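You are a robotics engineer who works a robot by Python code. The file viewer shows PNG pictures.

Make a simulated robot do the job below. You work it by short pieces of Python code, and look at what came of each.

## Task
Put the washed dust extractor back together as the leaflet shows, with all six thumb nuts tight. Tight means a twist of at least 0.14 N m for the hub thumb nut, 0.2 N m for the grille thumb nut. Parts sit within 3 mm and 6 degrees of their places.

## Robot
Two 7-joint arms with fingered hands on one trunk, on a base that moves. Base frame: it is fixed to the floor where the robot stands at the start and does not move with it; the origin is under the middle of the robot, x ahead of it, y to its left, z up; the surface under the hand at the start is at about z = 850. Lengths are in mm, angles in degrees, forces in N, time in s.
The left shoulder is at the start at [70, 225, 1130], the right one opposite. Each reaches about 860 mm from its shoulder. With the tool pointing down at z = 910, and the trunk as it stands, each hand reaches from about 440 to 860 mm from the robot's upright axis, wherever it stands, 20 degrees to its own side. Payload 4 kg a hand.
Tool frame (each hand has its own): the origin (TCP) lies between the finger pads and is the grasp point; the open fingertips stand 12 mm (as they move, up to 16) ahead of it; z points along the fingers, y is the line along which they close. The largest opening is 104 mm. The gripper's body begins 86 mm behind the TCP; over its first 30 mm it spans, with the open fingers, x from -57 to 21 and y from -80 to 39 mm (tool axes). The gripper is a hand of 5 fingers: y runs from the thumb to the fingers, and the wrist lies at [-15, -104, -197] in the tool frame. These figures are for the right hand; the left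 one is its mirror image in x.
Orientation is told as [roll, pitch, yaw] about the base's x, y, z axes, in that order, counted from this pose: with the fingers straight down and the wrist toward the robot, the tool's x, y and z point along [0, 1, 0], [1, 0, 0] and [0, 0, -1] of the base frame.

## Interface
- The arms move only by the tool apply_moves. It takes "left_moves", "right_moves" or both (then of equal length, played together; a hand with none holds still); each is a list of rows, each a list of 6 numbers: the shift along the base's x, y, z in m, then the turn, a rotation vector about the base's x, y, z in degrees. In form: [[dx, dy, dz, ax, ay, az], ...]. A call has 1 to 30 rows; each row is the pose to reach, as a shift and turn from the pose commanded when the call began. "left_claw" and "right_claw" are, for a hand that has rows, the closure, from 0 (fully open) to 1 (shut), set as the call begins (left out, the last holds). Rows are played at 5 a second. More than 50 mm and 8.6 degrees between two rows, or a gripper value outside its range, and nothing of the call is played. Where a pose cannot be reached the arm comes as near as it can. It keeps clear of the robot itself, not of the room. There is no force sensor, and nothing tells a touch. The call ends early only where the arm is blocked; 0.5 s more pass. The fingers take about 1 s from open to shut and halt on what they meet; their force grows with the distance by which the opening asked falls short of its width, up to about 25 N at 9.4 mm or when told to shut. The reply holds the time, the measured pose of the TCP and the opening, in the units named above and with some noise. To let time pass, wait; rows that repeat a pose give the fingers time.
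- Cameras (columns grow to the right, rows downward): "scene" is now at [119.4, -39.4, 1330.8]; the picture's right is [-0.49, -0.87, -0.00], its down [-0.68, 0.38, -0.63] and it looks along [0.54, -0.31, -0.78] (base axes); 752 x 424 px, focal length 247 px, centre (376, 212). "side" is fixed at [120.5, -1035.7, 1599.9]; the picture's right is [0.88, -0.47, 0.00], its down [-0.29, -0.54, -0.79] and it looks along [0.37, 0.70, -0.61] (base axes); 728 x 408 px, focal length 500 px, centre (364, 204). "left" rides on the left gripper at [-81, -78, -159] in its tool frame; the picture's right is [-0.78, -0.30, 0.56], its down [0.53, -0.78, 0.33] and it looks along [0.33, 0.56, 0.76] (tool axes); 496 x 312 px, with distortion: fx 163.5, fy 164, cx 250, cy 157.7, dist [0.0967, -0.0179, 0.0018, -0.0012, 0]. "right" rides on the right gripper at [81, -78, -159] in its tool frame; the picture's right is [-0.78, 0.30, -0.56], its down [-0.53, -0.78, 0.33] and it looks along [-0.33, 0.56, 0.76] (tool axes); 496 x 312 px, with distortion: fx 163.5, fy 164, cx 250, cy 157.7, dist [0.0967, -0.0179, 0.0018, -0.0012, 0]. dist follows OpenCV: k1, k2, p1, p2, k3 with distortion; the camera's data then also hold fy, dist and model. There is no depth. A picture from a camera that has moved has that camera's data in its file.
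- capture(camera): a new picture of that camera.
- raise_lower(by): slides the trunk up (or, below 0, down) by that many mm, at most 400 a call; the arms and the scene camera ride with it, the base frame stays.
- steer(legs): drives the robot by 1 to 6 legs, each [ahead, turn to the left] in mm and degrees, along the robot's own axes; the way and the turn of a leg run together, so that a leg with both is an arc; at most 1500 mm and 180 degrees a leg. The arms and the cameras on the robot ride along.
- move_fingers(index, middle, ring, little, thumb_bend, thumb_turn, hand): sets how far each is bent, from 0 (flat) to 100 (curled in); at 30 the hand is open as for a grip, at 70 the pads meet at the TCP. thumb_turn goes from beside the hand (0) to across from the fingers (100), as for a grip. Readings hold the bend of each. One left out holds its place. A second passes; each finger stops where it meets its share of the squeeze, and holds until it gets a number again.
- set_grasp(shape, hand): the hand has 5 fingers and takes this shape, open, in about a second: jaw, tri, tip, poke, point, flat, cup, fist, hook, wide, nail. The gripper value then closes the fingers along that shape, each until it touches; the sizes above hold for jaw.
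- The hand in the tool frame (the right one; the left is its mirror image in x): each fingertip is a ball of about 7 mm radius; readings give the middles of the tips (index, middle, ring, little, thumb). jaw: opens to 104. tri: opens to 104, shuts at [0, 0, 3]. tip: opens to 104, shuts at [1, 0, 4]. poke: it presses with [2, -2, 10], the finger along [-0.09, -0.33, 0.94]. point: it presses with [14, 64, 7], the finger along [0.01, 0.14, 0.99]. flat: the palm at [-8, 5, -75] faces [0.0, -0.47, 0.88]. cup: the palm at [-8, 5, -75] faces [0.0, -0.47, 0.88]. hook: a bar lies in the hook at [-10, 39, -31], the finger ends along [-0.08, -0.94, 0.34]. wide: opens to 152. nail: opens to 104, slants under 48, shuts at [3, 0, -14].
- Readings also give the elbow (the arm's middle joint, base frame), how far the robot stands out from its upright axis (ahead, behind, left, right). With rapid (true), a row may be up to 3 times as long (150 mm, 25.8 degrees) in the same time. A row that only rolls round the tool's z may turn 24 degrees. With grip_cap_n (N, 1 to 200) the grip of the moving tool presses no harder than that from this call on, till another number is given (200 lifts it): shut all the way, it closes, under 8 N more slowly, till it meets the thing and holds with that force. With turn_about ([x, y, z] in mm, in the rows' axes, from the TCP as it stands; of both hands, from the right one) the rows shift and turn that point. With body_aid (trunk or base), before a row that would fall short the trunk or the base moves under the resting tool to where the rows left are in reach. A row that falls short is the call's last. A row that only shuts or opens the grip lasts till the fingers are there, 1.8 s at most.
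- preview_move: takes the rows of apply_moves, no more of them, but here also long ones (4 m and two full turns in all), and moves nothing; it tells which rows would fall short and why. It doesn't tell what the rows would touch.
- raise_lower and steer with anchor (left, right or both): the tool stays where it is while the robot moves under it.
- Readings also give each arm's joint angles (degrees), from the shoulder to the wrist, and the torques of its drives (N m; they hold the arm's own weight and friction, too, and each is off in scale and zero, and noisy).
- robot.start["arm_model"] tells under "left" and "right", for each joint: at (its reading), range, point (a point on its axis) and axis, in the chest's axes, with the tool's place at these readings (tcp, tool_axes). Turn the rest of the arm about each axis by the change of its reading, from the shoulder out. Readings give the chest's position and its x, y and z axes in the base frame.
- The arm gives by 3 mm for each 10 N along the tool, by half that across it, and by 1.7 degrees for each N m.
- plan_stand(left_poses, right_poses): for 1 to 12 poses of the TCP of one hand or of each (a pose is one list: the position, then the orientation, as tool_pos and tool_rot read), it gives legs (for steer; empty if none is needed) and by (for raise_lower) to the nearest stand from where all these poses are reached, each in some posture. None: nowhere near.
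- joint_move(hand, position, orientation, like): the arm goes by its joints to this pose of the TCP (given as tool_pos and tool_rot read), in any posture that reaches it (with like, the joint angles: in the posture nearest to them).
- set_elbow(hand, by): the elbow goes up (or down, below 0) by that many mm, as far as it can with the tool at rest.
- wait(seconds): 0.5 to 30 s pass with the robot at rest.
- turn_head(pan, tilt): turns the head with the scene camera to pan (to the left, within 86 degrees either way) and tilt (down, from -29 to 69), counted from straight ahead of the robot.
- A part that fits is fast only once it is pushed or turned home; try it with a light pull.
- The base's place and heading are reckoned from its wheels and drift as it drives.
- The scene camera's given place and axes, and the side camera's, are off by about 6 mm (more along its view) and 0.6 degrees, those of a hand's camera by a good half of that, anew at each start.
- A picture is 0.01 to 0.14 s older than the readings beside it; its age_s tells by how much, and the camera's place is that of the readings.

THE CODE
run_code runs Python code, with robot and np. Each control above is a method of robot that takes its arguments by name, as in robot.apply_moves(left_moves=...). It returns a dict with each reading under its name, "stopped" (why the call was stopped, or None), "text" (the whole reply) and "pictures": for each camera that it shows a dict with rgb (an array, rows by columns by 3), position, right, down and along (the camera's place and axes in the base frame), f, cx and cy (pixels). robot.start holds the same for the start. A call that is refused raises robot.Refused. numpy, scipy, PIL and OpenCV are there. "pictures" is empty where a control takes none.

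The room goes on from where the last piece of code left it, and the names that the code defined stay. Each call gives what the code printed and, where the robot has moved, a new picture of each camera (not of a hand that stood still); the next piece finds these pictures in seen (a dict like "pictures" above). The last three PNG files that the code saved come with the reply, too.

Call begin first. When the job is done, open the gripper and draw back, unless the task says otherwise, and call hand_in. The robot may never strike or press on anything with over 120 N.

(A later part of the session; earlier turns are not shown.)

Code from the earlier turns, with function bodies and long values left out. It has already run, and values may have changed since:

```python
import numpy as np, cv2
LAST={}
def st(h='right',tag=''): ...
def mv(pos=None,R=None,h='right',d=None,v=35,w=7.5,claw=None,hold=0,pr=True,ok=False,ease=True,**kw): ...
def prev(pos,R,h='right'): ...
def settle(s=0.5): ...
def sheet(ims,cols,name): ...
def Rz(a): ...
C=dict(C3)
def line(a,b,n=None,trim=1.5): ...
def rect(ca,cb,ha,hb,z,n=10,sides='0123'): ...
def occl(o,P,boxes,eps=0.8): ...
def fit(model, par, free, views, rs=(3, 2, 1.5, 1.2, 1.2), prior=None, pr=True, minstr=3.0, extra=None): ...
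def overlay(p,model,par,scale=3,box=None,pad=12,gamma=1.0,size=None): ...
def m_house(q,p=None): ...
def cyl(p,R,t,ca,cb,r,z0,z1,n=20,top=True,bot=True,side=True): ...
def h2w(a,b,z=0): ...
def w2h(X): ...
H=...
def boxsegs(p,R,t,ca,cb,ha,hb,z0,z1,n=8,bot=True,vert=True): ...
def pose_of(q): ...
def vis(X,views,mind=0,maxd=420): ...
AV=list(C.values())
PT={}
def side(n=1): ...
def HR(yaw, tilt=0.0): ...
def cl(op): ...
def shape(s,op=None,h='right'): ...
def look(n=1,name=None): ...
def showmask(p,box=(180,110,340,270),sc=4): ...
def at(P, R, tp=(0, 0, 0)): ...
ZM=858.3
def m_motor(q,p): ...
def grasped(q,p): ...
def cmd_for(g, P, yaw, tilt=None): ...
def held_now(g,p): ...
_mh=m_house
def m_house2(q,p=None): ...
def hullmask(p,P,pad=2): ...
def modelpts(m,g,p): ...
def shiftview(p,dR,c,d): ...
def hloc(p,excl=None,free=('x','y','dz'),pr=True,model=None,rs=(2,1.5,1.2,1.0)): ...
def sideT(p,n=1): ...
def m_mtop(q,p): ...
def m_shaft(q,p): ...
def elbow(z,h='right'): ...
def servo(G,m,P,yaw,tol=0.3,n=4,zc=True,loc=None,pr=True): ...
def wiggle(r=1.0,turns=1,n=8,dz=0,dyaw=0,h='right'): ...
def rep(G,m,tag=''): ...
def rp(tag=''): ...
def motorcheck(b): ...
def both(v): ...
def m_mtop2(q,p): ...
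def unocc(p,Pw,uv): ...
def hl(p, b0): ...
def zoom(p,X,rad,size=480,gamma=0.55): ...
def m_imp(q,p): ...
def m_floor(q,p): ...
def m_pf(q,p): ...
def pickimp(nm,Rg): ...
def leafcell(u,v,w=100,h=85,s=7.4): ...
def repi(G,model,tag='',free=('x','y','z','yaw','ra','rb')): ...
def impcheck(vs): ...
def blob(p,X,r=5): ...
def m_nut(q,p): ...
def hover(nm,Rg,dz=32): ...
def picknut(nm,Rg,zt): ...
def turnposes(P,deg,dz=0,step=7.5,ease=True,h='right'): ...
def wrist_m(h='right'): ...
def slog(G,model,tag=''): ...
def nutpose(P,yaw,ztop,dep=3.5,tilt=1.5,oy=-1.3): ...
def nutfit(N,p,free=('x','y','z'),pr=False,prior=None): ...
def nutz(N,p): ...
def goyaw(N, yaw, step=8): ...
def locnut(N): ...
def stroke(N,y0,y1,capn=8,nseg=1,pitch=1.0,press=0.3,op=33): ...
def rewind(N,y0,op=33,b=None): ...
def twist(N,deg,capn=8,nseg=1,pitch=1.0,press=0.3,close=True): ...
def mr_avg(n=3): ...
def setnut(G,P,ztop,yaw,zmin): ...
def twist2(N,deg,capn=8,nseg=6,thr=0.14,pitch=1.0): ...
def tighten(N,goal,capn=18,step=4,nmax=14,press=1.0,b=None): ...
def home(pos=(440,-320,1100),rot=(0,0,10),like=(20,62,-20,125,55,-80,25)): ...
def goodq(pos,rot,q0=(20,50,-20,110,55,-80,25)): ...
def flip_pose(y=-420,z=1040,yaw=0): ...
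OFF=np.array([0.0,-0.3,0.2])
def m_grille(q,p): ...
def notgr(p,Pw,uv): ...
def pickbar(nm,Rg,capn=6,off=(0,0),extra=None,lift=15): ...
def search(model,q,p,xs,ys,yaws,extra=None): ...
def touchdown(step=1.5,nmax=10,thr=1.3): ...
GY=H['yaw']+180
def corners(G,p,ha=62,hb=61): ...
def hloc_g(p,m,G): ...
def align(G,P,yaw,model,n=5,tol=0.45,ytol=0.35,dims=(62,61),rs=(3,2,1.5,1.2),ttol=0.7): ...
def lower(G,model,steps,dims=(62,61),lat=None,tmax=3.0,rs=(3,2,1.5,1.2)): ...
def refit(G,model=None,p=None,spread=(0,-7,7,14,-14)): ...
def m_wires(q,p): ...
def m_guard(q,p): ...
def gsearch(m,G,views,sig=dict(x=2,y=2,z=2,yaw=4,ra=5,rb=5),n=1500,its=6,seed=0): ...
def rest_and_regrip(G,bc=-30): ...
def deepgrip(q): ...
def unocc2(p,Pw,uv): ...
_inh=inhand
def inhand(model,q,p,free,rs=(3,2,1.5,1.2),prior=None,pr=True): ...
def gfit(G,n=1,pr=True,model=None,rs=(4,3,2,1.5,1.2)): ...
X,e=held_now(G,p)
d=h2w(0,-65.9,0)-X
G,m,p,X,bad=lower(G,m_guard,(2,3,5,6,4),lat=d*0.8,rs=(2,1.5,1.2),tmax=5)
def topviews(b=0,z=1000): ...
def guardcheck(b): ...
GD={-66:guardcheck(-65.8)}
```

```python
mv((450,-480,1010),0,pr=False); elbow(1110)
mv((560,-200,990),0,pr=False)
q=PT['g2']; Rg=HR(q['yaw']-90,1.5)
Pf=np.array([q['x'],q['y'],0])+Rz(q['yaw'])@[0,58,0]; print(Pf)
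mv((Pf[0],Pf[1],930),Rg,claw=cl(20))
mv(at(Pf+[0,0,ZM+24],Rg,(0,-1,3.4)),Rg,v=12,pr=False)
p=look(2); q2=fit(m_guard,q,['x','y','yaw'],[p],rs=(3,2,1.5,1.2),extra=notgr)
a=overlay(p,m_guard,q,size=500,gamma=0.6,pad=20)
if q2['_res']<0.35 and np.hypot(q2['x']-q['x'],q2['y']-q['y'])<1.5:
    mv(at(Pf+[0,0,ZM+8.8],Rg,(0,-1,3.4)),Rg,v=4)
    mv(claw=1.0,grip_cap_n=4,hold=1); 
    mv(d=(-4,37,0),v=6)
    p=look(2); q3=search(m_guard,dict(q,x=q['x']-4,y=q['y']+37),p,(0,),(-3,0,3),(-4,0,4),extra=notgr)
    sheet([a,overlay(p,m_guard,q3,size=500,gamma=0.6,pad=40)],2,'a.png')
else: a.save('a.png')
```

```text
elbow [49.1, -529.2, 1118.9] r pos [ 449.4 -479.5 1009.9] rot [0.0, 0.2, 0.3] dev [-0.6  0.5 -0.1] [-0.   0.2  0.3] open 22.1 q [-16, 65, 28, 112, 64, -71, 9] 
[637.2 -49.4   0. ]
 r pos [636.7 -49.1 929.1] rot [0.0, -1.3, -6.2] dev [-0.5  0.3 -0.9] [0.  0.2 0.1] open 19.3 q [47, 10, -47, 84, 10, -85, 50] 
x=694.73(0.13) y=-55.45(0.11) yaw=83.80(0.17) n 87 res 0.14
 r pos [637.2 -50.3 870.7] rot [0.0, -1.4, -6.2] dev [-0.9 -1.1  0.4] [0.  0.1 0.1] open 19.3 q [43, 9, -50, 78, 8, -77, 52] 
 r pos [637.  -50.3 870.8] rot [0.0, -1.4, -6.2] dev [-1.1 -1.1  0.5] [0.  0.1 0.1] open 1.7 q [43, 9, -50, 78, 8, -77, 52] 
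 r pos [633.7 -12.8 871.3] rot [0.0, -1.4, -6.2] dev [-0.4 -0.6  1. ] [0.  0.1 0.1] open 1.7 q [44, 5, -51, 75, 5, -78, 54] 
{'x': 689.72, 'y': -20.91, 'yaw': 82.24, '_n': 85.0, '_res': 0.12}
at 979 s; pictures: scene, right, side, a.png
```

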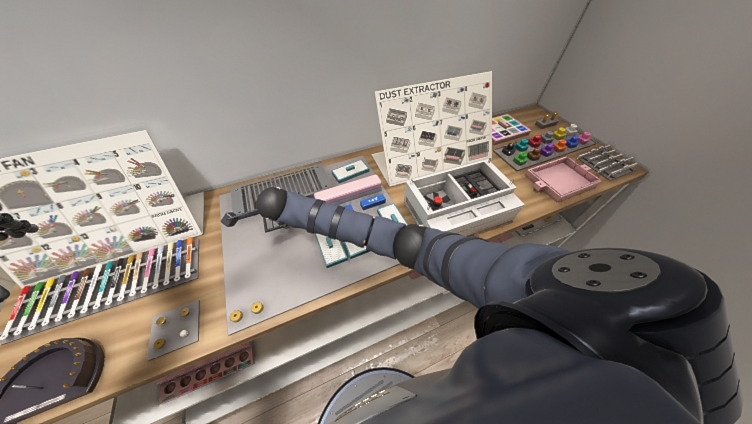

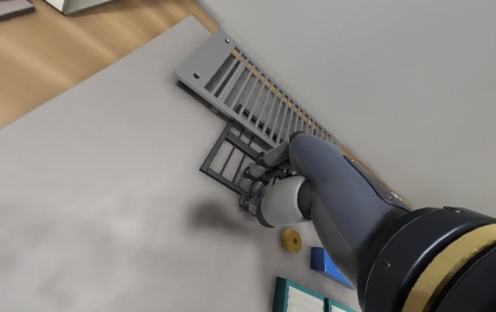

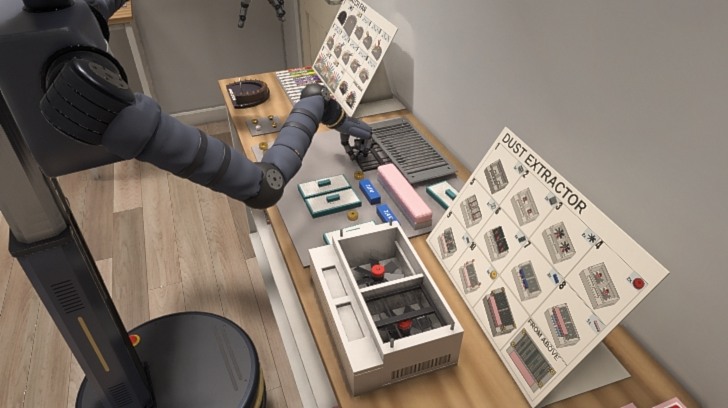

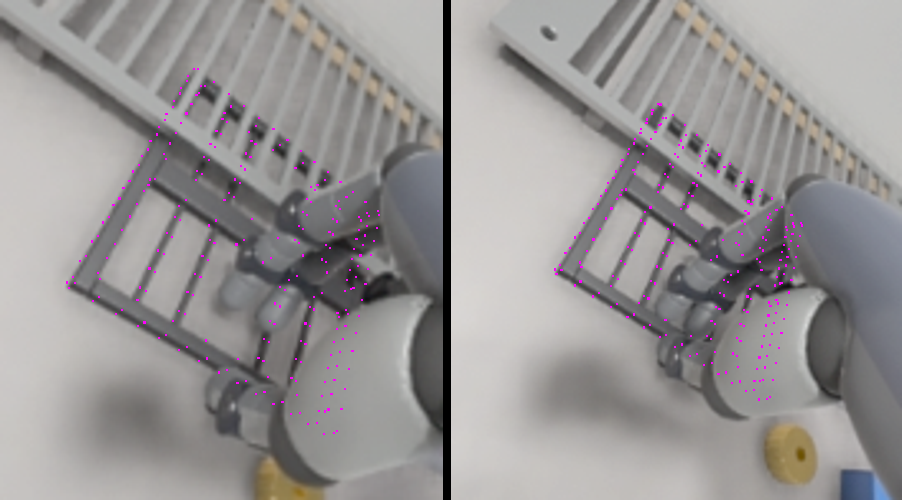

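```python
mv(d=(-55,14,0),v=8,pr=False); mv(d=(-35,35,0),v=8)
mv(claw=cl(20),hold=1,pr=False); mv(d=(0,0,45),v=10,pr=False)
shape('nail',23)
mv((600,28,890),HR(-7),pr=False)
p=look(2); q=dict(q3,x=q3['x']-90,y=q3['y']+49)
q,sc=gsearch(m_guard,q,[p],sig=dict(x=3,y=3,yaw=3)); q=PT['g2']=fit(m_guard,q,['x','y','yaw'],[p],rs=(1.5,1.2))
a=overlay(p,m_guard,q,size=500,gamma=0.6,pad=20)
if q['_res']<0.3:
    Rg=HR(q['yaw']-90,0)
    mv(at((q['x'],q['y'],ZM+25),Rg,(2.6,-0.5,-14.5)),Rg,v=12,pr=False)
    p=look(2); q=PT['g2']=fit(m_guard,q,['x','y','yaw'],[p],rs=(3,2,1.5,1.2))
    mv(at((q['x'],q['y'],ZM+9.5),Rg,(2.6,-0.5,-14.5)),Rg,v=4,pr=False); p=touchdown(thr=1.8)
    mv(claw=1.0,grip_cap_n=5,hold=2); print(LAST['right_fingertips'])
    p0=look(); q2=fit(m_guard,q,['x','y','yaw'],[p0],rs=(2,1.5,1.2)); G=grasped(q2,p0); print({k:round(G[k],2) for k in('x','y','z','yaw')})
    mv(d=(0,0,9),v=8,pr=False)
    for i in range(3):
        G,m,p=gfit(G,2); print(LAST['clock'],LAST['right_opening'],held_now(G,p)[0])
        if i<2: settle(3)
    sheet([a,overlay(p,m,G,size=500,gamma=0.6)],2,'a.png')
else: a.save('a.png')
```

```text
r pos [544.3  36.2 872.6] rot [0.0, -1.5, -6.2] dev [ 0.2 -0.6  2.3] [0.  0.  0.1] open 2.2 q [36, 3, -56, 89, -2, -89, 62] 
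x=601.43(0.06) y=29.55(0.06) yaw=82.78(0.07) n 171 res 0.26
x=601.24(0.06) y=29.08(0.06) yaw=82.71(0.06) n 161 res 0.30
  tcp z 851.4 dev [ 0.8 -0.4 -0.2]
  tcp z 850.5 dev [ 1.  -0.2  0.4]
  tcp z 849.7 dev [-0.1 -0.4  1.1]
  tcp z 849.4 dev [0.6 0.4 2.3]
 r pos [601.9  27.1 850.8] rot [0.0, -0.3, -6.9] dev [0.5 0.4 3.7] [-0.  -0.3  0.3] open 10.1 q [41, 0, -54, 74, 1, -80, 59] 
[[2.6, 10.9, -14.5], [-8.4, -4.6, -46.7], [-25.0, -6.8, -54.6], [-35.6, -8.9, -61.8], [1.5, -14.0, -14.8]]
x=600.45(0.06) y=29.68(0.05) yaw=82.98(0.06) n 152 res 0.24
{'x': np.float64(-1.62), 'y': np.float64(2.29), 'z': np.float64(8.68), 'yaw': np.float64(82.98)}
x=-1.10(0.07) y=2.11(0.11) z=8.27(0.16) yaw=81.60(0.07) ra=2.40(0.20) rb=0.54(0.22) n 150 res 0.18
997.9 8.6 [600.   29.  865.1]
x=-1.91(0.07) y=2.19(0.12) z=7.88(0.17) yaw=84.26(0.07) ra=2.03(0.21) rb=-0.30(0.23) n 151 res 0.17
1000.9 7.4 [599.2  29.  864.7]
x=-1.91(0.07) y=2.16(0.12) z=7.82(0.17) yaw=84.25(0.07) ra=2.01(0.21) rb=-0.29(0.23) n 150 res 0.17
1003.9 7.4 [599.2  29.  864.6]
at 1004 s; pictures: scene, right, side, a.png
```

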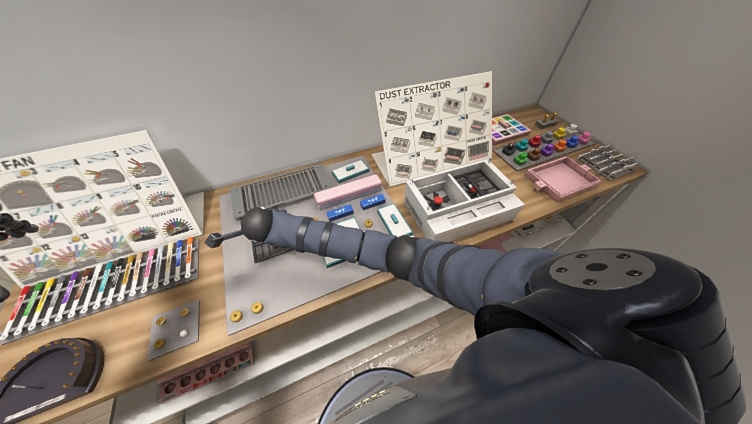

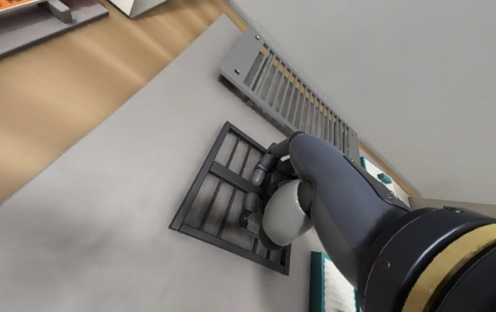

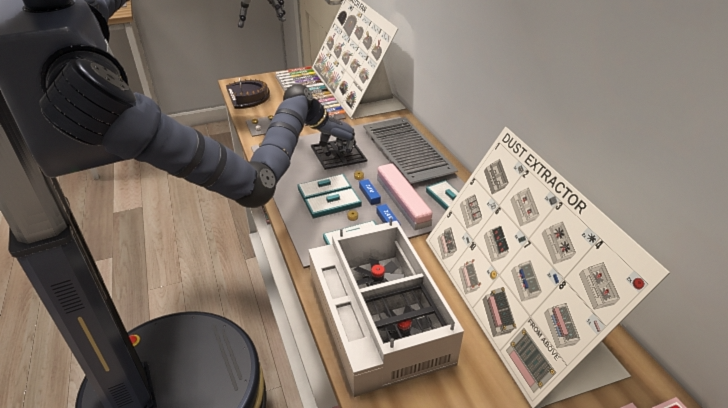

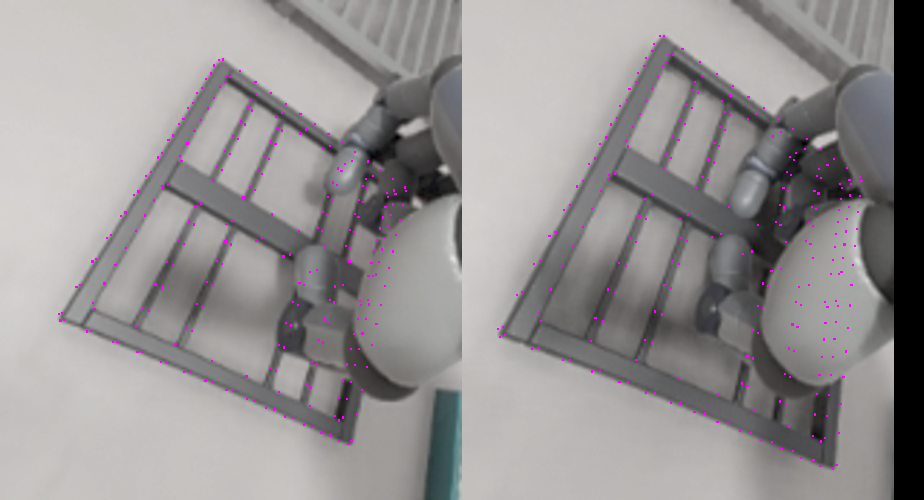

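```python
mv(d=(0,0,45),v=12,pr=False); G,m,p=gfit(G)
mv((540,-50,975),HR(20),v=20,w=5,pr=False)
c,Rc=cmd_for(G,h2w(0,30,980),GY-30); mv(c,Rc,v=25,w=5)
G,m,p=gfit(G); print(LAST['right_opening'],LAST['right_elbow'])
if LAST['right_opening']>5 and G['_res']<0.35:
    q,p=rest_and_regrip(G,30); overlay(p,m_guard,q,size=500,gamma=0.7,pad=25).save('a.png'); st()
```

```text
x=-1.69(0.08) y=2.36(0.11) z=7.68(0.18) yaw=82.05(0.07) ra=2.63(0.22) rb=-0.54(0.24) n 140 res 0.14
 r pos [ 456.7 -480.1  972.2] rot [-0.5, -2.6, 52.0] dev [-1.1 -0.2 -0. ] [-0.3  0.2  0.2] open 7.7 q [-1, 75, 2, 88, 109, -68, -62] 
x=-1.64(0.08) y=2.17(0.12) z=7.66(0.17) yaw=82.50(0.08) ra=1.91(0.22) rb=-0.78(0.23) n 143 res 0.28
7.7 [88.4, -545.3, 1168.6]
[ -0.3  30.  948.2] [141.1   0.2  -0.1]
x=455.62(0.07) y=-481.05(0.08) yaw=141.48(0.08) n 160 res 0.41
x=454.68(0.15) y=-481.16(0.08) z=947.34(0.24) yaw=141.24(0.09) ra=0.52(0.23) rb=-0.14(0.26) n 159 res 0.30
 r pos [ 457.7 -479.8  968.4] rot [-0.9, -2.0, 51.5] dev [ 0.1  0.1 -0.6] [-0.3 -0.   0.1] open 27.5 q [-1, 75, 2, 88, 108, -68, -61]
at 1022 s; pictures: scene, right, side, a.png
```

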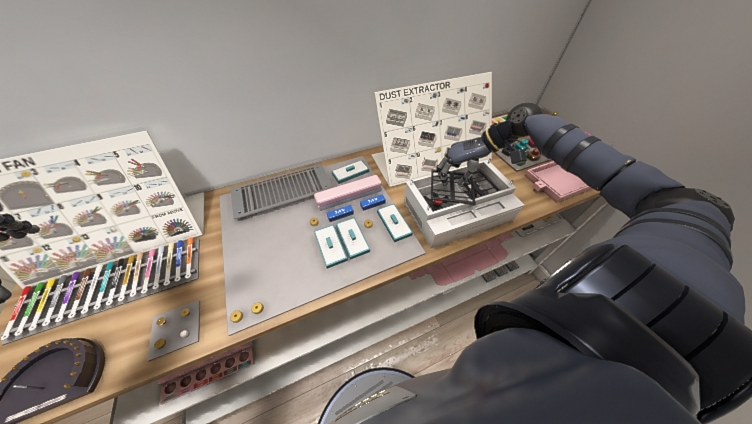

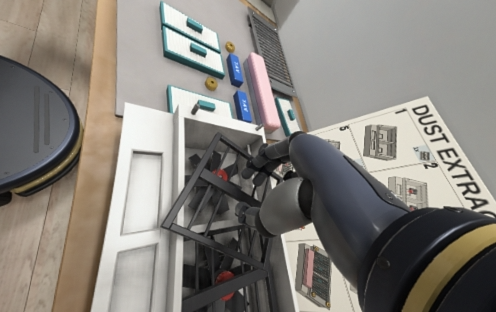

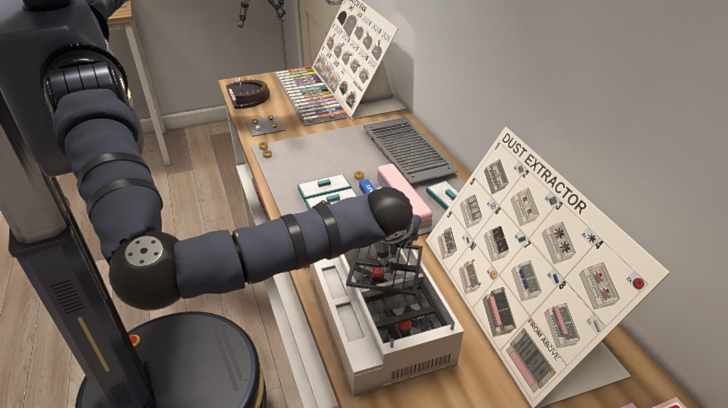

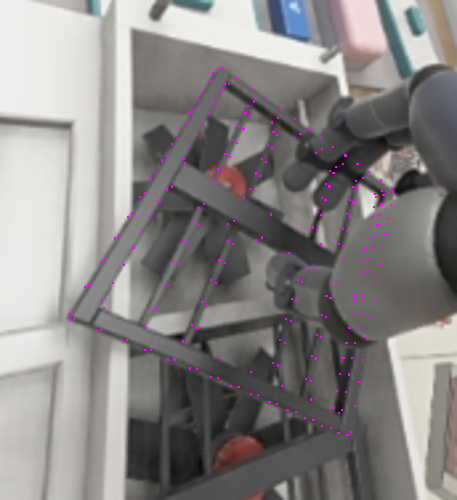

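```python
def m_house2(q,p=None):
    s=rect(0,0,q['ia'],q['ib'],q['zr'],24)+rect(0,0,q['oa'],q['ob'],q['zr'],24)+rect(0,0,q['ia'],q['dv'],q['zd'],12,'13')
    R,t,_,b=_mh(q,p); t=t+[0,0,q.get('dz',0)]
    if q.get('pockets',1):
        for sg in(1,-1): s+=rect(q['ba'],sg*q['bb'],q['bha'],q['bhb'],q['zk'],8)
    s+=[line((-q['fa'],q['kb'],q['zk']),(-q['fa'],-q['kb'],q['zk']),20)]
    for sg in(1,-1): s+=[line((-q['fa'],sg*q['kb'],q['zk']),(-q['oa'],sg*q['kb'],q['zk']),8)]
    for sa in(1,-1):
        for sb in(1,-1):
            if q.get('studs',1): s+=cyl(p,R,t,52*sa,137*sb,2.85,945.3,961.9,8)
    return R,t,s,b+q.get('boxes',[])
H['kb']=146.1
G,m,p=deepgrip(q)
c,Rc=cmd_for(G,h2w(0,65.5,955),GY); mv(c,Rc,v=10,w=5)
G,m,p=align(G,h2w(0,65.3,955),GY,m_guard,rs=(2,1.5,1.2),n=2,tol=1)
mv(d=(0,0,-5),v=2,pr=False)
G,m,p=align(G,h2w(0,65.3,949.5),GY,m_guard,rs=(2,1.5,1.2)); print(corners(G,p))
G,m,p,X,bad=lower(G,m_guard,(3,2,2,3,4),rs=(2,1.5,1.2),tmax=4)
if not bad:
    d=h2w(0,65.9,0)-X; print(d[:2]); G,m,p,X,bad=lower(G,m_guard,(2,2,3,5,5,3),lat=d*0.8,rs=(2,1.5,1.2),tmax=4)
print(corners(G,p),p['TP']); overlay(p,m,G,size=500,gamma=0.7,pad=25).save('a.png')
```

```text
r pos [ 456.  -480.9  950.8] rot [0.1, -1.5, 51.4] dev [-0.2 -0.9 -0.7] [ 0.1  0.1 -0.1] open 5.4 q [1, 74, -2, 87, 108, -67, -61] 
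[[8.8, 7.9, 4.6], [-8.5, 9.1, 4.9], [-24.2, -6.8, -59.6], [-35.7, -6.6, -67.6], [0.5, -13.8, 3.0]]
x=454.51(0.06) y=-481.24(0.07) yaw=143.58(0.07) n 143 res 0.29
{'x': np.float64(-1.39), 'y': np.float64(-0.94), 'z': np.float64(-5.71), 'yaw': np.float64(143.58)}
x=-1.56(0.13) y=-1.08(0.07) z=-5.96(0.26) yaw=144.57(0.08) ra=-0.26(0.25) rb=1.10(0.28) n 140 res 0.26
 r pos [ 460.9 -443.2  959.8] rot [1.3, -1.3, 77.5] dev [-0.4  0.4 -0.9] [ 0.3  0.1 -0.2] open 5.3 q [25, 65, -16, 80, 103, -90, -77] 
 err [0.34, -1.31, -0.4] yaw 0.86 tilt [1.2, -0.4] ihz -5.0 res 0.22 n 154
 err [-0.06, 0.63, 0.19] yaw -0.18 tilt [-0.0, 0.6] ihz -4.7 res 0.26 n 156
 err [0.62, 1.21, -1.07] yaw -0.15 tilt [-2.4, 4.2] ihz -4.7 res 0.22 n 152
 err [0.09, 0.11, 0.59] yaw 0.76 tilt [-0.0, -0.7] ihz -4.9 res 0.28 n 143
 err [-0.94, -0.22, -0.11] yaw 1.55 tilt [0.5, 0.1] ihz -4.6 res 0.22 n 150
 err [-0.16, -0.05, 0.77] yaw 0.30 tilt [0.4, -0.1] ihz -4.9 res 0.20 n 146
[[-62.2   4.7 948.2]
 [-61.5 126.7 948.3]
 [ 61.8   4.  949.1]
 [ 62.5 126.1 949.3]]
[0.2, 66.2, 946.6] yaw -0.2 tilt [-0.9, -0.5] dev [ 0.8  0.7 -0.8] ihz -4.6 res 0.24 n 155 op 4.7
[0.0, 65.3, 944.3] yaw -0.1 tilt [-1.0, -0.6] dev [ 0.6 -0.1 -1.1] ihz -4.5 res 0.20 n 146 op 4.7
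[0.3, 64.8, 942.5] yaw -0.2 tilt [-1.3, -0.5] dev [ 0.9 -0.5 -1.2] ihz -4.3 res 0.21 n 146 op 4.7
[-0.1, 65.2, 940.5] yaw -0.3 tilt [0.4, -0.5] dev [ 0.5 -0.2 -0.2] ihz -4.3 res 0.22 n 141 op 4.3
[-0.3, 64.7, 936.4] yaw -0.5 tilt [0.3, -0.5] dev [ 0.2 -0.3 -0.4] ihz -4.2 res 0.23 n 125 op 4.3
[0.5 1.1]
[0.4, 66.4, 934.1] yaw -0.2 tilt [0.8, -0.8] dev [ 0.5 -0.  -0.3] ihz -4.5 res 0.21 n 121 op 4.3
[-0.0, 67.2, 931.6] yaw -0.3 tilt [0.4, -0.5] dev [ 0.3  0.9 -0.7] ihz -4.7 res 0.23 n 125 op 4.3
[0.2, 66.2, 928.8] yaw -0.5 tilt [0.2, 0.0] dev [ 0.5  0.1 -0.5] ihz -4.6 res 0.17 n 114 op 4.3
[-0.2, 66.4, 924.0] yaw 0.6 tilt [0.3, -0.1] dev [-0.1  0.4 -0.6] ihz -4.3 res 0.16 n 108 op 4.3
[0.2, 66.3, 919.2] yaw -0.1 tilt [0.7, 0.5] dev [ 0.4  0.1 -0.4] ihz -4.4 res 0.20 n 94 op 4.3
[-0.2, 66.4, 915.8] yaw 0.2 tilt [0.2, 0.2] dev [-0.1  0.2 -0.6] ihz -4.5 res 0.18 n 94 op 4.3
[[-62.    5.1 915.9]
 [-62.4 127.1 915.4]
 [ 62.    5.6 916.2]
 [ 61.6 127.6 915.7]] [ 461.6 -442.8  920.4]
at 1043 s; pictures: scene, right, side, a.png
```

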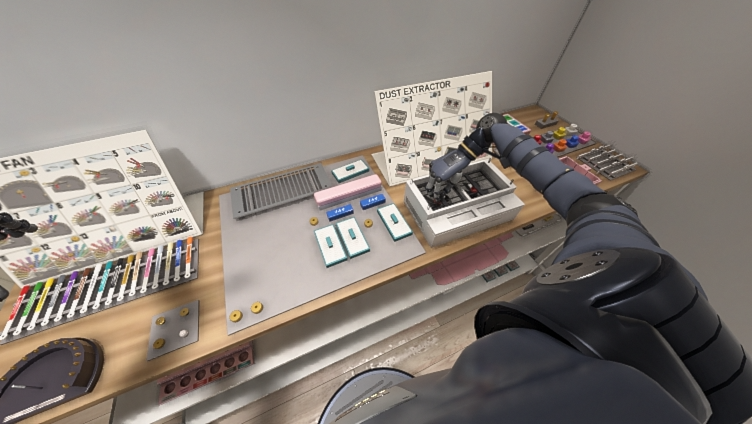

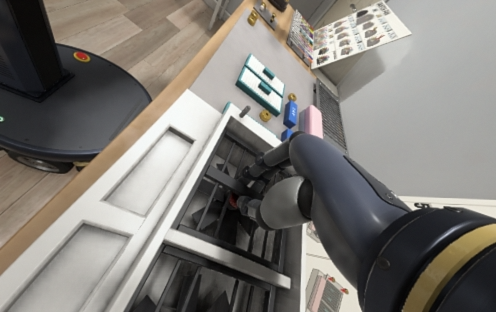

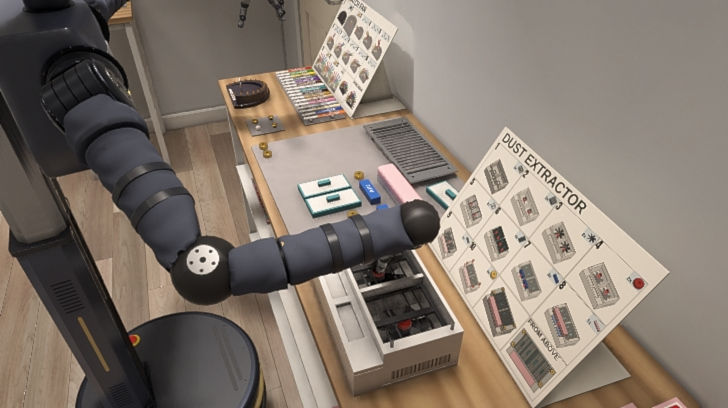

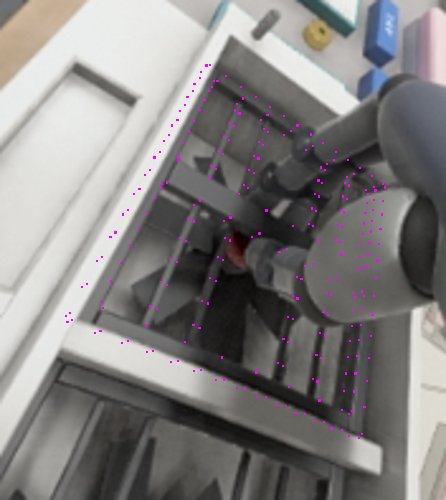

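```python
mv(d=(0,0,-3.4),v=2,pr=False); mv(claw=cl(22),hold=2,pr=False); mv(d=(0,0,20),v=6,pr=False); mv(d=(0,0,65),v=15,pr=False)
GD[66]=guardcheck(65.8)
def m_filt(q,p):
    R,t=pose_of(q); s=boxsegs(p,R,t,0,0,q['ha'],q['hb'],0,q['h'],12,vert=False)+rect(0,0,q['wa'],q['wb'],q['h'],12)
    s+=rect(0,0,q['ta'],q['tb'],q['th'],6)
    return R,t,s,[]
F0=dict(z=ZM,ha=61,hb=30,h=14.5,wa=57.5,wb=26.5,ta=16,tb=5.3,th=27.5,ra=0,rb=0)
for nm,(x,y,a) in dict(f3=(479.6,-300.9,-5.6),f2=(492.3,-167.4,-5.6),f1=(499,-101,-5.6)).items():
    vs_=vis((x,y,870),AV,maxd=380)
    PT[nm]=fit(m_filt,dict(F0,x=x,y=y,yaw=a),['x','y','yaw','ha','hb','h','wa','wb','ta','tb','th'],vs_,rs=(1.8,1.5,1.2,1.0))
sheet([overlay(C[k],m_filt,PT['f3'],size=490,gamma=1.0,pad=8) for k in ('c0','c4','d3')],3,'b.png')
```

```text
x=460.98(0.03) y=-444.98(0.05) z=907.37(0.14) yaw=171.19(0.04) ra=0.43(0.21) rb=0.83(0.21) n 496 res 0.29
[  0.6  66.2 907.4]
x=479.35(0.03) y=-300.87(0.02) yaw=-5.69(0.03) ha=61.11(0.04) hb=29.62(0.03) h=15.77(0.07) wa=57.04(0.03) wb=26.11(0.03) ta=15.60(0.06) tb=5.70(0.05) th=26.93(0.11) n 1209 res 0.15
x=492.62(0.03) y=-167.59(0.02) yaw=-5.71(0.04) ha=60.81(0.04) hb=29.61(0.04) h=15.63(0.09) wa=57.08(0.04) wb=26.14(0.03) ta=15.53(0.05) tb=5.57(0.05) th=27.22(0.14) n 947 res 0.14
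x=499.30(0.03) y=-100.73(0.03) yaw=-5.59(0.04) ha=61.03(0.05) hb=29.66(0.04) h=15.47(0.08) wa=57.12(0.04) wb=26.16(0.04) ta=15.63(0.05) tb=5.72(0.06) th=26.86(0.11) n 904 res 0.14
at 1053 s; pictures: scene, right, side, a.png, b.png
```

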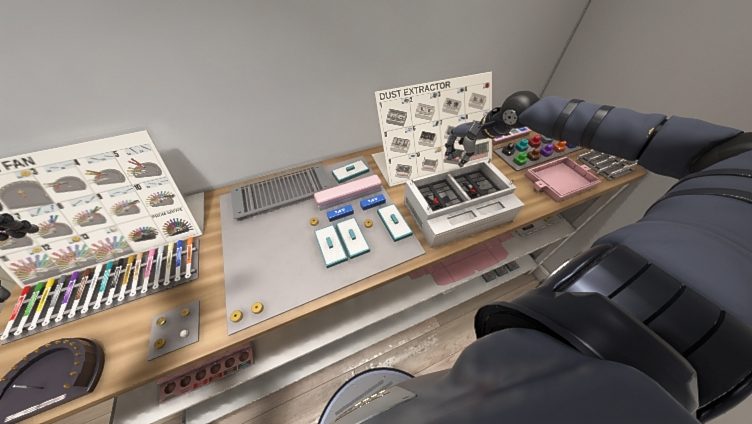

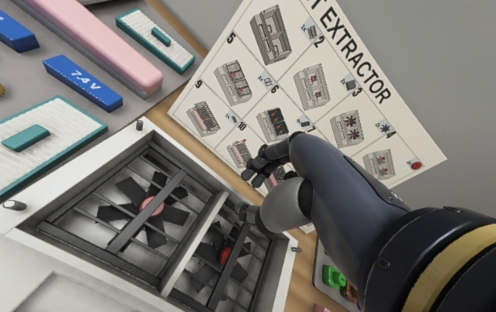

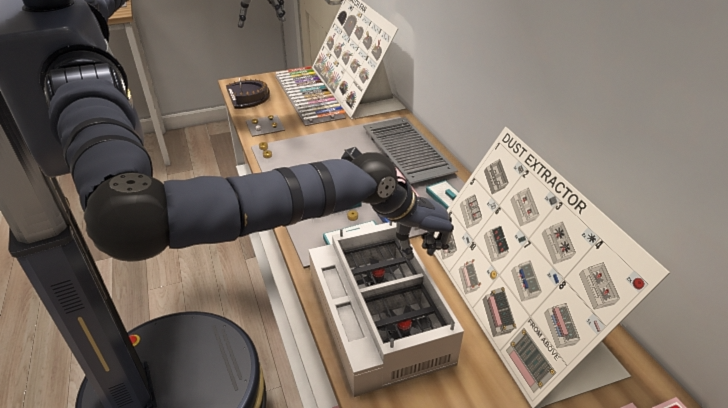

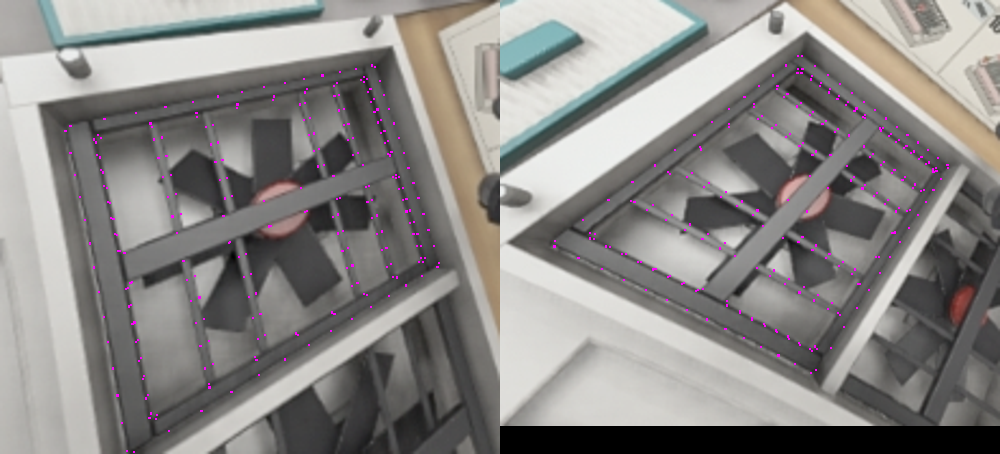

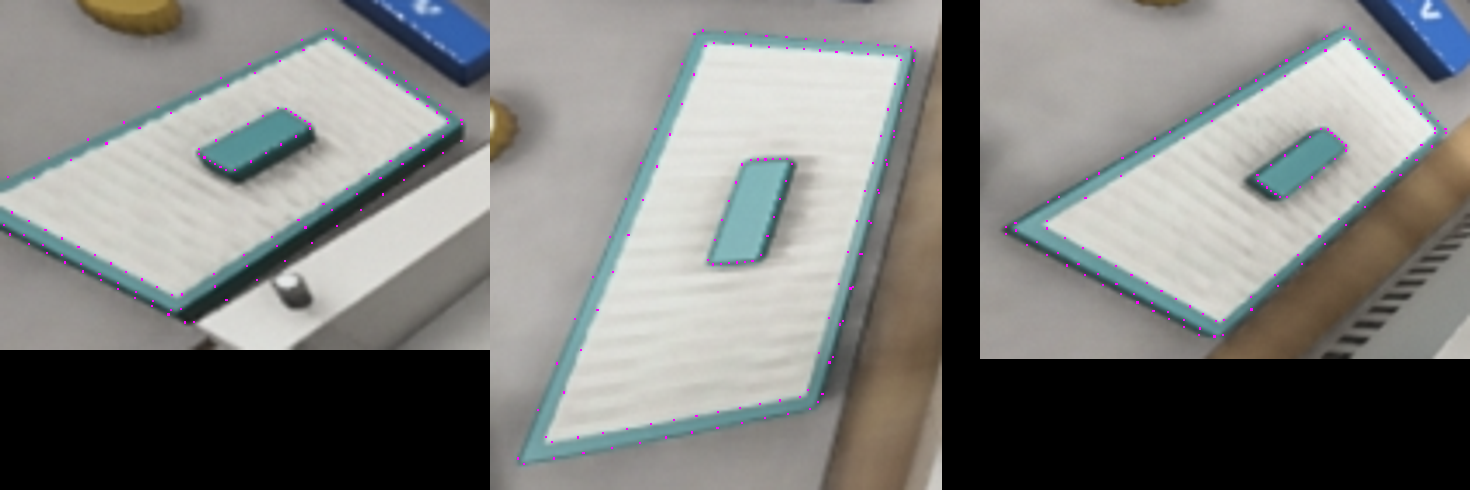

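```python
import inspect
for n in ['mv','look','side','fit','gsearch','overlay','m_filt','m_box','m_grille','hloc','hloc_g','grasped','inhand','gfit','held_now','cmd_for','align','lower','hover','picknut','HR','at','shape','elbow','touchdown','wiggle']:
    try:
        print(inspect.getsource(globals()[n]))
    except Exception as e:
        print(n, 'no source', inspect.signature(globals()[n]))
print(PT)
print(H)
st()
```

```text
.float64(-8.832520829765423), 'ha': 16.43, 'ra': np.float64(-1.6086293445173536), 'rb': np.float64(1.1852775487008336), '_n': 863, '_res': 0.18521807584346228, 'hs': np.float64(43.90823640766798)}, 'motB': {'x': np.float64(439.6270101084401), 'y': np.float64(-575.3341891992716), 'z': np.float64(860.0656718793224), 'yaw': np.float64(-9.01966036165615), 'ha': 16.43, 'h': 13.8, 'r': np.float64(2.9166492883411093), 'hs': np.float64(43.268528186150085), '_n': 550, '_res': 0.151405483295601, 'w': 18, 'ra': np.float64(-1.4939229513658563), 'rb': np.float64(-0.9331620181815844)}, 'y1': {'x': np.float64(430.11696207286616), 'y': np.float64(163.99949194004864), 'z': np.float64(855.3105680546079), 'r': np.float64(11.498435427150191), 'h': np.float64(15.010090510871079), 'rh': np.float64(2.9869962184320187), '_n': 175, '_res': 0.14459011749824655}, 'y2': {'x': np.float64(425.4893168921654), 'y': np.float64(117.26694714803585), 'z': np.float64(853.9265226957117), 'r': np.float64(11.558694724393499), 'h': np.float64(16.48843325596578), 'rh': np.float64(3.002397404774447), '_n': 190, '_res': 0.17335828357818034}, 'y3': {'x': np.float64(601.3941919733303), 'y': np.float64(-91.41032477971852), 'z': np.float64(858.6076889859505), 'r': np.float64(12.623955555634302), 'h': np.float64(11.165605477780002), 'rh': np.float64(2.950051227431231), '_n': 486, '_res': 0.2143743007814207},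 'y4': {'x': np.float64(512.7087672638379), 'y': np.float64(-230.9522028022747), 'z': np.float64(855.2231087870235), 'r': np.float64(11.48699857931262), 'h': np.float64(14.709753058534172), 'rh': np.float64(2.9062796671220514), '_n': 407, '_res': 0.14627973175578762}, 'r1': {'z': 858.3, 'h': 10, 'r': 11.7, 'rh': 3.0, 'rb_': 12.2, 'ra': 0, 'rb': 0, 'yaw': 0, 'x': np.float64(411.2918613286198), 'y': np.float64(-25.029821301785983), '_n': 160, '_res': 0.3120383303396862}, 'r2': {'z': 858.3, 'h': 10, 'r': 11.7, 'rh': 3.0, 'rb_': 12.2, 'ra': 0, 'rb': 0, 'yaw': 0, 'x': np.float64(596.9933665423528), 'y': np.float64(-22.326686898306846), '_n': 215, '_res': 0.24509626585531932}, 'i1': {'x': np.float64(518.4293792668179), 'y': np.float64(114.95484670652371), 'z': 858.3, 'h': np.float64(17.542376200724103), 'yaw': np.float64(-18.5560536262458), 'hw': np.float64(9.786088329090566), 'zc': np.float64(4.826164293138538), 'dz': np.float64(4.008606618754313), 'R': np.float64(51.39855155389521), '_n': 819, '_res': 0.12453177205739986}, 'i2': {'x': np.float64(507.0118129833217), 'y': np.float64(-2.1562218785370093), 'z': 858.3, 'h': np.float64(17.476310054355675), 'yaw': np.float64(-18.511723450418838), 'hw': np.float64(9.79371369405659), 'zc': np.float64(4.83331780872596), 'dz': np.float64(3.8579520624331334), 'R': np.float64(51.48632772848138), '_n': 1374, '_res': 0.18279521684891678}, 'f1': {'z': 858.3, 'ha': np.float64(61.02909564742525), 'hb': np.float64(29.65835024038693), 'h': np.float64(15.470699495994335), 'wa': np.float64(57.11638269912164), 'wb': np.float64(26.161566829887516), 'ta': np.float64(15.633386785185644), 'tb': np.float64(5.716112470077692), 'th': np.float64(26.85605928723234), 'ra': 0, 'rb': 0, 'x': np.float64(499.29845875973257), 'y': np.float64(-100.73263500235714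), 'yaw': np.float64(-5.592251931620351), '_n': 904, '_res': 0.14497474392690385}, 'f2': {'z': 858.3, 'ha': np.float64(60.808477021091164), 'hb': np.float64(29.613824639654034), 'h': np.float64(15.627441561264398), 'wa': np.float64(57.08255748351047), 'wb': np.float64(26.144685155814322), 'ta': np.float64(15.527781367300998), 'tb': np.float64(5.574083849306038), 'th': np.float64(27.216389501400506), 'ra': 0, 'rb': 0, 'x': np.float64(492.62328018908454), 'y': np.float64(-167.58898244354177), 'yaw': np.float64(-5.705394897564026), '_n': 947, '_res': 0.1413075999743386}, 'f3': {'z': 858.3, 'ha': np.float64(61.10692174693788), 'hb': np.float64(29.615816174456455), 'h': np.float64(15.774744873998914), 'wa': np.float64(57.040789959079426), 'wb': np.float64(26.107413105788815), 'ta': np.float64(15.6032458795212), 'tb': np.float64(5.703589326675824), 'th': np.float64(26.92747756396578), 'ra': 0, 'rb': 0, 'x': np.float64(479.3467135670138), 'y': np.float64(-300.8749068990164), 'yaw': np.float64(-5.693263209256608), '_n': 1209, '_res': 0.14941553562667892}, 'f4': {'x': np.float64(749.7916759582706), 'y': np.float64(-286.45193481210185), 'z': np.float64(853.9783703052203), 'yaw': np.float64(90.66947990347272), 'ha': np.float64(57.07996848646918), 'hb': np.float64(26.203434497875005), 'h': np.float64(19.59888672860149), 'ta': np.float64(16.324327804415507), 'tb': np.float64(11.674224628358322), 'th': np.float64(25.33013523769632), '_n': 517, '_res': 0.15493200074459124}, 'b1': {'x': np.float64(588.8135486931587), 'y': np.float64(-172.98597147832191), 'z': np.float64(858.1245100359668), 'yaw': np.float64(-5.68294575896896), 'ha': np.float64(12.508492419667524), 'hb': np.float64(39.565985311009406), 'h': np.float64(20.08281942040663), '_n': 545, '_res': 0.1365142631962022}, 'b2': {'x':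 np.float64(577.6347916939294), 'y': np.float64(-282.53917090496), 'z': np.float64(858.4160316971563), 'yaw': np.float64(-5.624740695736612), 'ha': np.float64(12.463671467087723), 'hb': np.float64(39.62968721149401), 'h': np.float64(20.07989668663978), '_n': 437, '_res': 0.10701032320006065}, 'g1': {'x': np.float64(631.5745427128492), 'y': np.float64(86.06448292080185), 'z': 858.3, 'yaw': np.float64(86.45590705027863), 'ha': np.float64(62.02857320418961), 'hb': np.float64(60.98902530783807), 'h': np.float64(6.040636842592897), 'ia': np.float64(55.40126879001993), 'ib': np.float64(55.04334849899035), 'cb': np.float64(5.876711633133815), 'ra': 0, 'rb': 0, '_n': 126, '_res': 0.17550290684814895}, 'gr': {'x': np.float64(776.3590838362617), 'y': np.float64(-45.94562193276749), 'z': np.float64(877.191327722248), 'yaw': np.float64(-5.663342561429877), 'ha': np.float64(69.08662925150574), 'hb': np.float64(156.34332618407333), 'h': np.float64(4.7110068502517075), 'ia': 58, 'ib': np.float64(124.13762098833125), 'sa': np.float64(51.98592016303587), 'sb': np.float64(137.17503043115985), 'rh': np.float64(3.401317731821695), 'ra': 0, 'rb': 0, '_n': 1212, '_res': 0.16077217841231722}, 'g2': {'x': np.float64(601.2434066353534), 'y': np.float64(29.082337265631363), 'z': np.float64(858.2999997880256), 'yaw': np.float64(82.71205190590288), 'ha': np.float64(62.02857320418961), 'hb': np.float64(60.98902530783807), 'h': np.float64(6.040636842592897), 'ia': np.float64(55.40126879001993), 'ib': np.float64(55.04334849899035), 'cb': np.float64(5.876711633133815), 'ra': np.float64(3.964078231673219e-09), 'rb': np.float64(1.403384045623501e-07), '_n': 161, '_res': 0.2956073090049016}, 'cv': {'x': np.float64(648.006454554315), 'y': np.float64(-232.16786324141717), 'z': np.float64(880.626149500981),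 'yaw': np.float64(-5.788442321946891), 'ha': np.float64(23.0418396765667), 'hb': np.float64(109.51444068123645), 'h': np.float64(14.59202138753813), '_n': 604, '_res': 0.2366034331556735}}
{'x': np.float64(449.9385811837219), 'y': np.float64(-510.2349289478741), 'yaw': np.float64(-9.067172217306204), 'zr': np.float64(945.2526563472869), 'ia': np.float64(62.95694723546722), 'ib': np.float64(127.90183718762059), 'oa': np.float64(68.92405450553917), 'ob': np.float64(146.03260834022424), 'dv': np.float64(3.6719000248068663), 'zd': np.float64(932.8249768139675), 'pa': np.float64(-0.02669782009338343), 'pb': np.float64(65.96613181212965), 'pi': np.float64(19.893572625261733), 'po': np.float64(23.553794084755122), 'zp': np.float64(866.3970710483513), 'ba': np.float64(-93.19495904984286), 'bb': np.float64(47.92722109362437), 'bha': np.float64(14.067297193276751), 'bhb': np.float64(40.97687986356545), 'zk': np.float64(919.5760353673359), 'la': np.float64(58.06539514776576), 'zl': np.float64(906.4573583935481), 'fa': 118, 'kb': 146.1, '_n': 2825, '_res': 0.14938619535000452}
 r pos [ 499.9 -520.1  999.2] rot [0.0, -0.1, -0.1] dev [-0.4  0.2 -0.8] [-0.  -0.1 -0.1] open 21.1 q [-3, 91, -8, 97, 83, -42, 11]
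at 1053 s; pictures: none, as the robot has not moved
```

```python
mv((450,-480,1010),0); elbow(1110)
mv((560,-200,990),0)
pA=look(2)
for nm in ['f1','f2','f3']:
    q=fit(m_filt,PT[nm],['x','y','yaw'],[pA])
    print(nm,[round(float(q[k]-PT[nm][k]),2) for k in ['x','y','yaw']])
print(pA.keys())
ims=[overlay(pA,m_filt,PT[nm],size=480) for nm in ['f1','f2','f3']]
q4=dict(PT['f3'],x=750,y=-287,yaw=90.7)
ims.append(overlay(pA,m_filt,q4,size=480))
sheet(ims,2,'a.png')
```

```text
r pos [ 450.2 -479.9 1009.9] rot [-0.1, -0.1, 0.0] dev [ 0.2  0.1 -0.1] [-0.1 -0.1 -0. ] open 21.1 q [6, 109, -31, 113, 81, -26, 28] 
elbow [52.8, -553.5, 1278.3] r pos [ 450.4 -479.8 1008.2] rot [0.0, -0.1, 0.0] dev [ 0.4  0.2 -1.8] [-0.  -0.1  0. ] open 21.1 q [50, 99, -63, 113, 77, -41, 23] 
 r pos [ 558.8 -201.5  989.4] rot [-0.1, 0.0, 0.0] dev [-1.2 -1.5 -0.6] [-0.1 -0.  -0. ] open 21.1 q [58, 49, -62, 112, 41, -80, 57] 
x=500.28(0.06) y=-100.64(0.06) yaw=-5.57(0.10) n 120 res 0.25
f1 [0.98, 0.09, 0.02]
x=492.58(0.06) y=-167.61(0.07) yaw=-5.71(0.10) n 126 res 0.18
f2 [-0.05, -0.02, -0.0]
x=479.92(0.10) y=-300.37(0.11) yaw=-5.89(0.22) n 86 res 0.17
f3 [0.57, 0.5, -0.2]
dict_keys(['position', 'right', 'down', 'along', 'f', 'cx', 'cy', 'fy', 'dist', 'model', 'age_s', 'rgb', 'cam', 'tp', 'tR', 'q', 'tips', 'cp', 'cR', 'bp', 'TR', 'TP', 'mask', 'f32', 'dbg'])
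at 1060 s; pictures: scene, right, side, a.png
```

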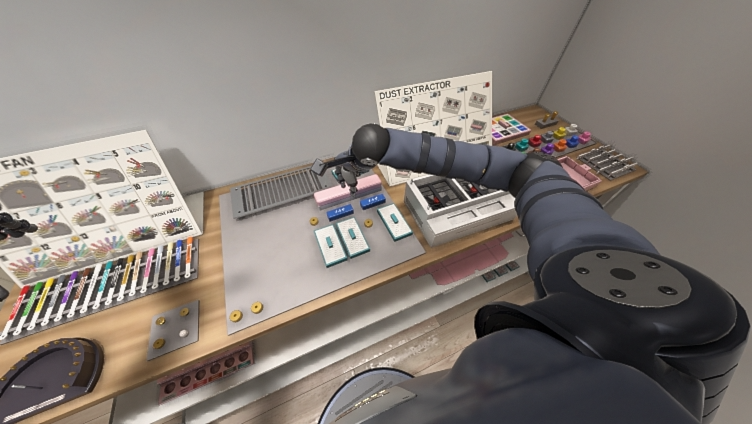

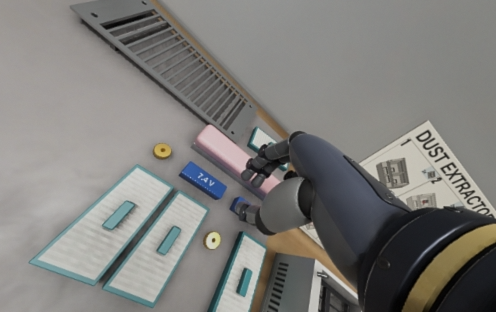

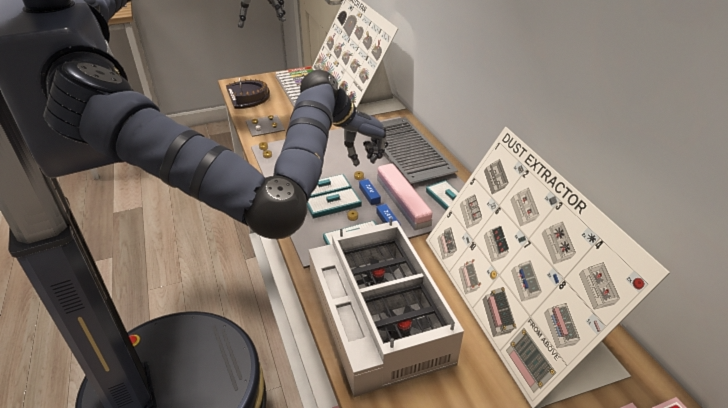

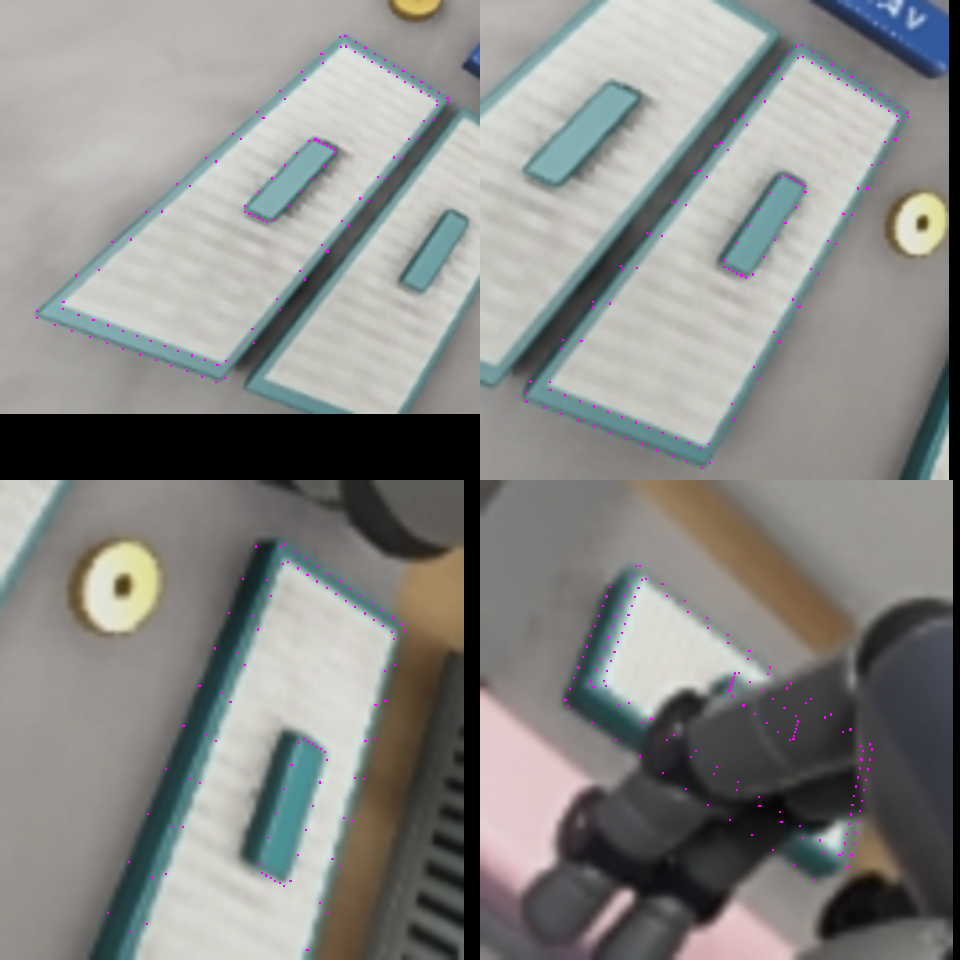

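```python
am=robot.start['arm_model']['right']
print(am if not isinstance(am,dict) else {k:(v if k!='joints' else [j['range'] for j in v]) for k,v in am.items()})
print(prev((499.3,-100.7,930),HR(84.4,1.5)))
print(np.round(HR(84.4,1.5),3))
print(OFF)
import dis
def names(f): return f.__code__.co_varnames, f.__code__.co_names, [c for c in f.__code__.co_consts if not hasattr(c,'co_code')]
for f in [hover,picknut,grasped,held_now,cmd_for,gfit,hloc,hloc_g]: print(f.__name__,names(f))
```

```text
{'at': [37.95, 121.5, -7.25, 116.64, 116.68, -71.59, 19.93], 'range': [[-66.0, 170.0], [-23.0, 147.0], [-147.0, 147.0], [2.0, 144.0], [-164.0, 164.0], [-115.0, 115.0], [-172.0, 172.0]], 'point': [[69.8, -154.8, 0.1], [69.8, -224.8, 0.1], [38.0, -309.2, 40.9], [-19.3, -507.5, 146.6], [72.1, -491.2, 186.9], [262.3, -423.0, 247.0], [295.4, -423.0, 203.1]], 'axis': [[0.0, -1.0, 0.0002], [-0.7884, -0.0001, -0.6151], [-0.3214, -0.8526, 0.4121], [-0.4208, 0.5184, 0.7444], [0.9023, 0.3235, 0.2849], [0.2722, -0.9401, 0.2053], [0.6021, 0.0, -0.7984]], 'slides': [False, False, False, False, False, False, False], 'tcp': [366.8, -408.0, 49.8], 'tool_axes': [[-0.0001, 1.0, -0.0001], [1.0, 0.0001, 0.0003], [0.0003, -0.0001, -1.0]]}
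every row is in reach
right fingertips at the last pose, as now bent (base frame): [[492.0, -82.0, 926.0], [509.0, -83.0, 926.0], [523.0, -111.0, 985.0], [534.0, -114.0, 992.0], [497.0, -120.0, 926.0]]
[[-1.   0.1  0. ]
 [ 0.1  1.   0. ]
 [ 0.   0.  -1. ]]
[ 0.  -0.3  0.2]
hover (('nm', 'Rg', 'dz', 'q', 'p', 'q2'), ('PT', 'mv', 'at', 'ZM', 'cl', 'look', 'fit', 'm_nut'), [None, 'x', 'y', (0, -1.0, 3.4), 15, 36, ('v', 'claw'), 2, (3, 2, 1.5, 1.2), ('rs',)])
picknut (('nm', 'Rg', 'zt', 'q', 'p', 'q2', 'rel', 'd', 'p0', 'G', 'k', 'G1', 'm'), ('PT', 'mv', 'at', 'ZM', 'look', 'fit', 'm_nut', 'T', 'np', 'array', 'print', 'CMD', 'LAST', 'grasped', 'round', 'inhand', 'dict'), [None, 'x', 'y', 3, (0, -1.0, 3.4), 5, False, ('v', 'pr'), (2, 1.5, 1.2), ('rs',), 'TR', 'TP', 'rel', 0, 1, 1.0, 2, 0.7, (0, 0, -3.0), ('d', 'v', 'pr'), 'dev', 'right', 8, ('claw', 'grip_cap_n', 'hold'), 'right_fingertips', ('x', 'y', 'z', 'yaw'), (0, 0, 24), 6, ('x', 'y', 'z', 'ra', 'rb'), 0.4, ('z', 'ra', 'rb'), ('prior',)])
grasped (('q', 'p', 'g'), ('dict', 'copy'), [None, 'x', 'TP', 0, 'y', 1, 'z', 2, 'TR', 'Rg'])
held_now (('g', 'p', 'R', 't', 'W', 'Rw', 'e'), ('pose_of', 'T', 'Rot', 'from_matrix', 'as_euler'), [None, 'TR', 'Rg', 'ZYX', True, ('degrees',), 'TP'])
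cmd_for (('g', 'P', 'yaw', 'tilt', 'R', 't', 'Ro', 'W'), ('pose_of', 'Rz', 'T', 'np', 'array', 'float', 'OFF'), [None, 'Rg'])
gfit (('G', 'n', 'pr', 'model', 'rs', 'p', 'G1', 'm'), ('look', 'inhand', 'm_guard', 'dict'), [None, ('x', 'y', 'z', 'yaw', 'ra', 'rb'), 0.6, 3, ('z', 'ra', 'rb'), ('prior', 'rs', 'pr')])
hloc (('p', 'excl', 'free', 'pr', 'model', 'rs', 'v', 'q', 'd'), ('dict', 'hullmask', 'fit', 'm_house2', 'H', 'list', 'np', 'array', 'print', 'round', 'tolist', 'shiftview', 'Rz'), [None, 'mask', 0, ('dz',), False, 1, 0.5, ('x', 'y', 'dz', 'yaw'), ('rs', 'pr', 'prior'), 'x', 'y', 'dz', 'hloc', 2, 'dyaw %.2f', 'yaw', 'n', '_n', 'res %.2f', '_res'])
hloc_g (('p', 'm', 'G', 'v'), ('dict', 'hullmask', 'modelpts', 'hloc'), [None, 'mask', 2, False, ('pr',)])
at 1060 s; pictures: scene, side
```

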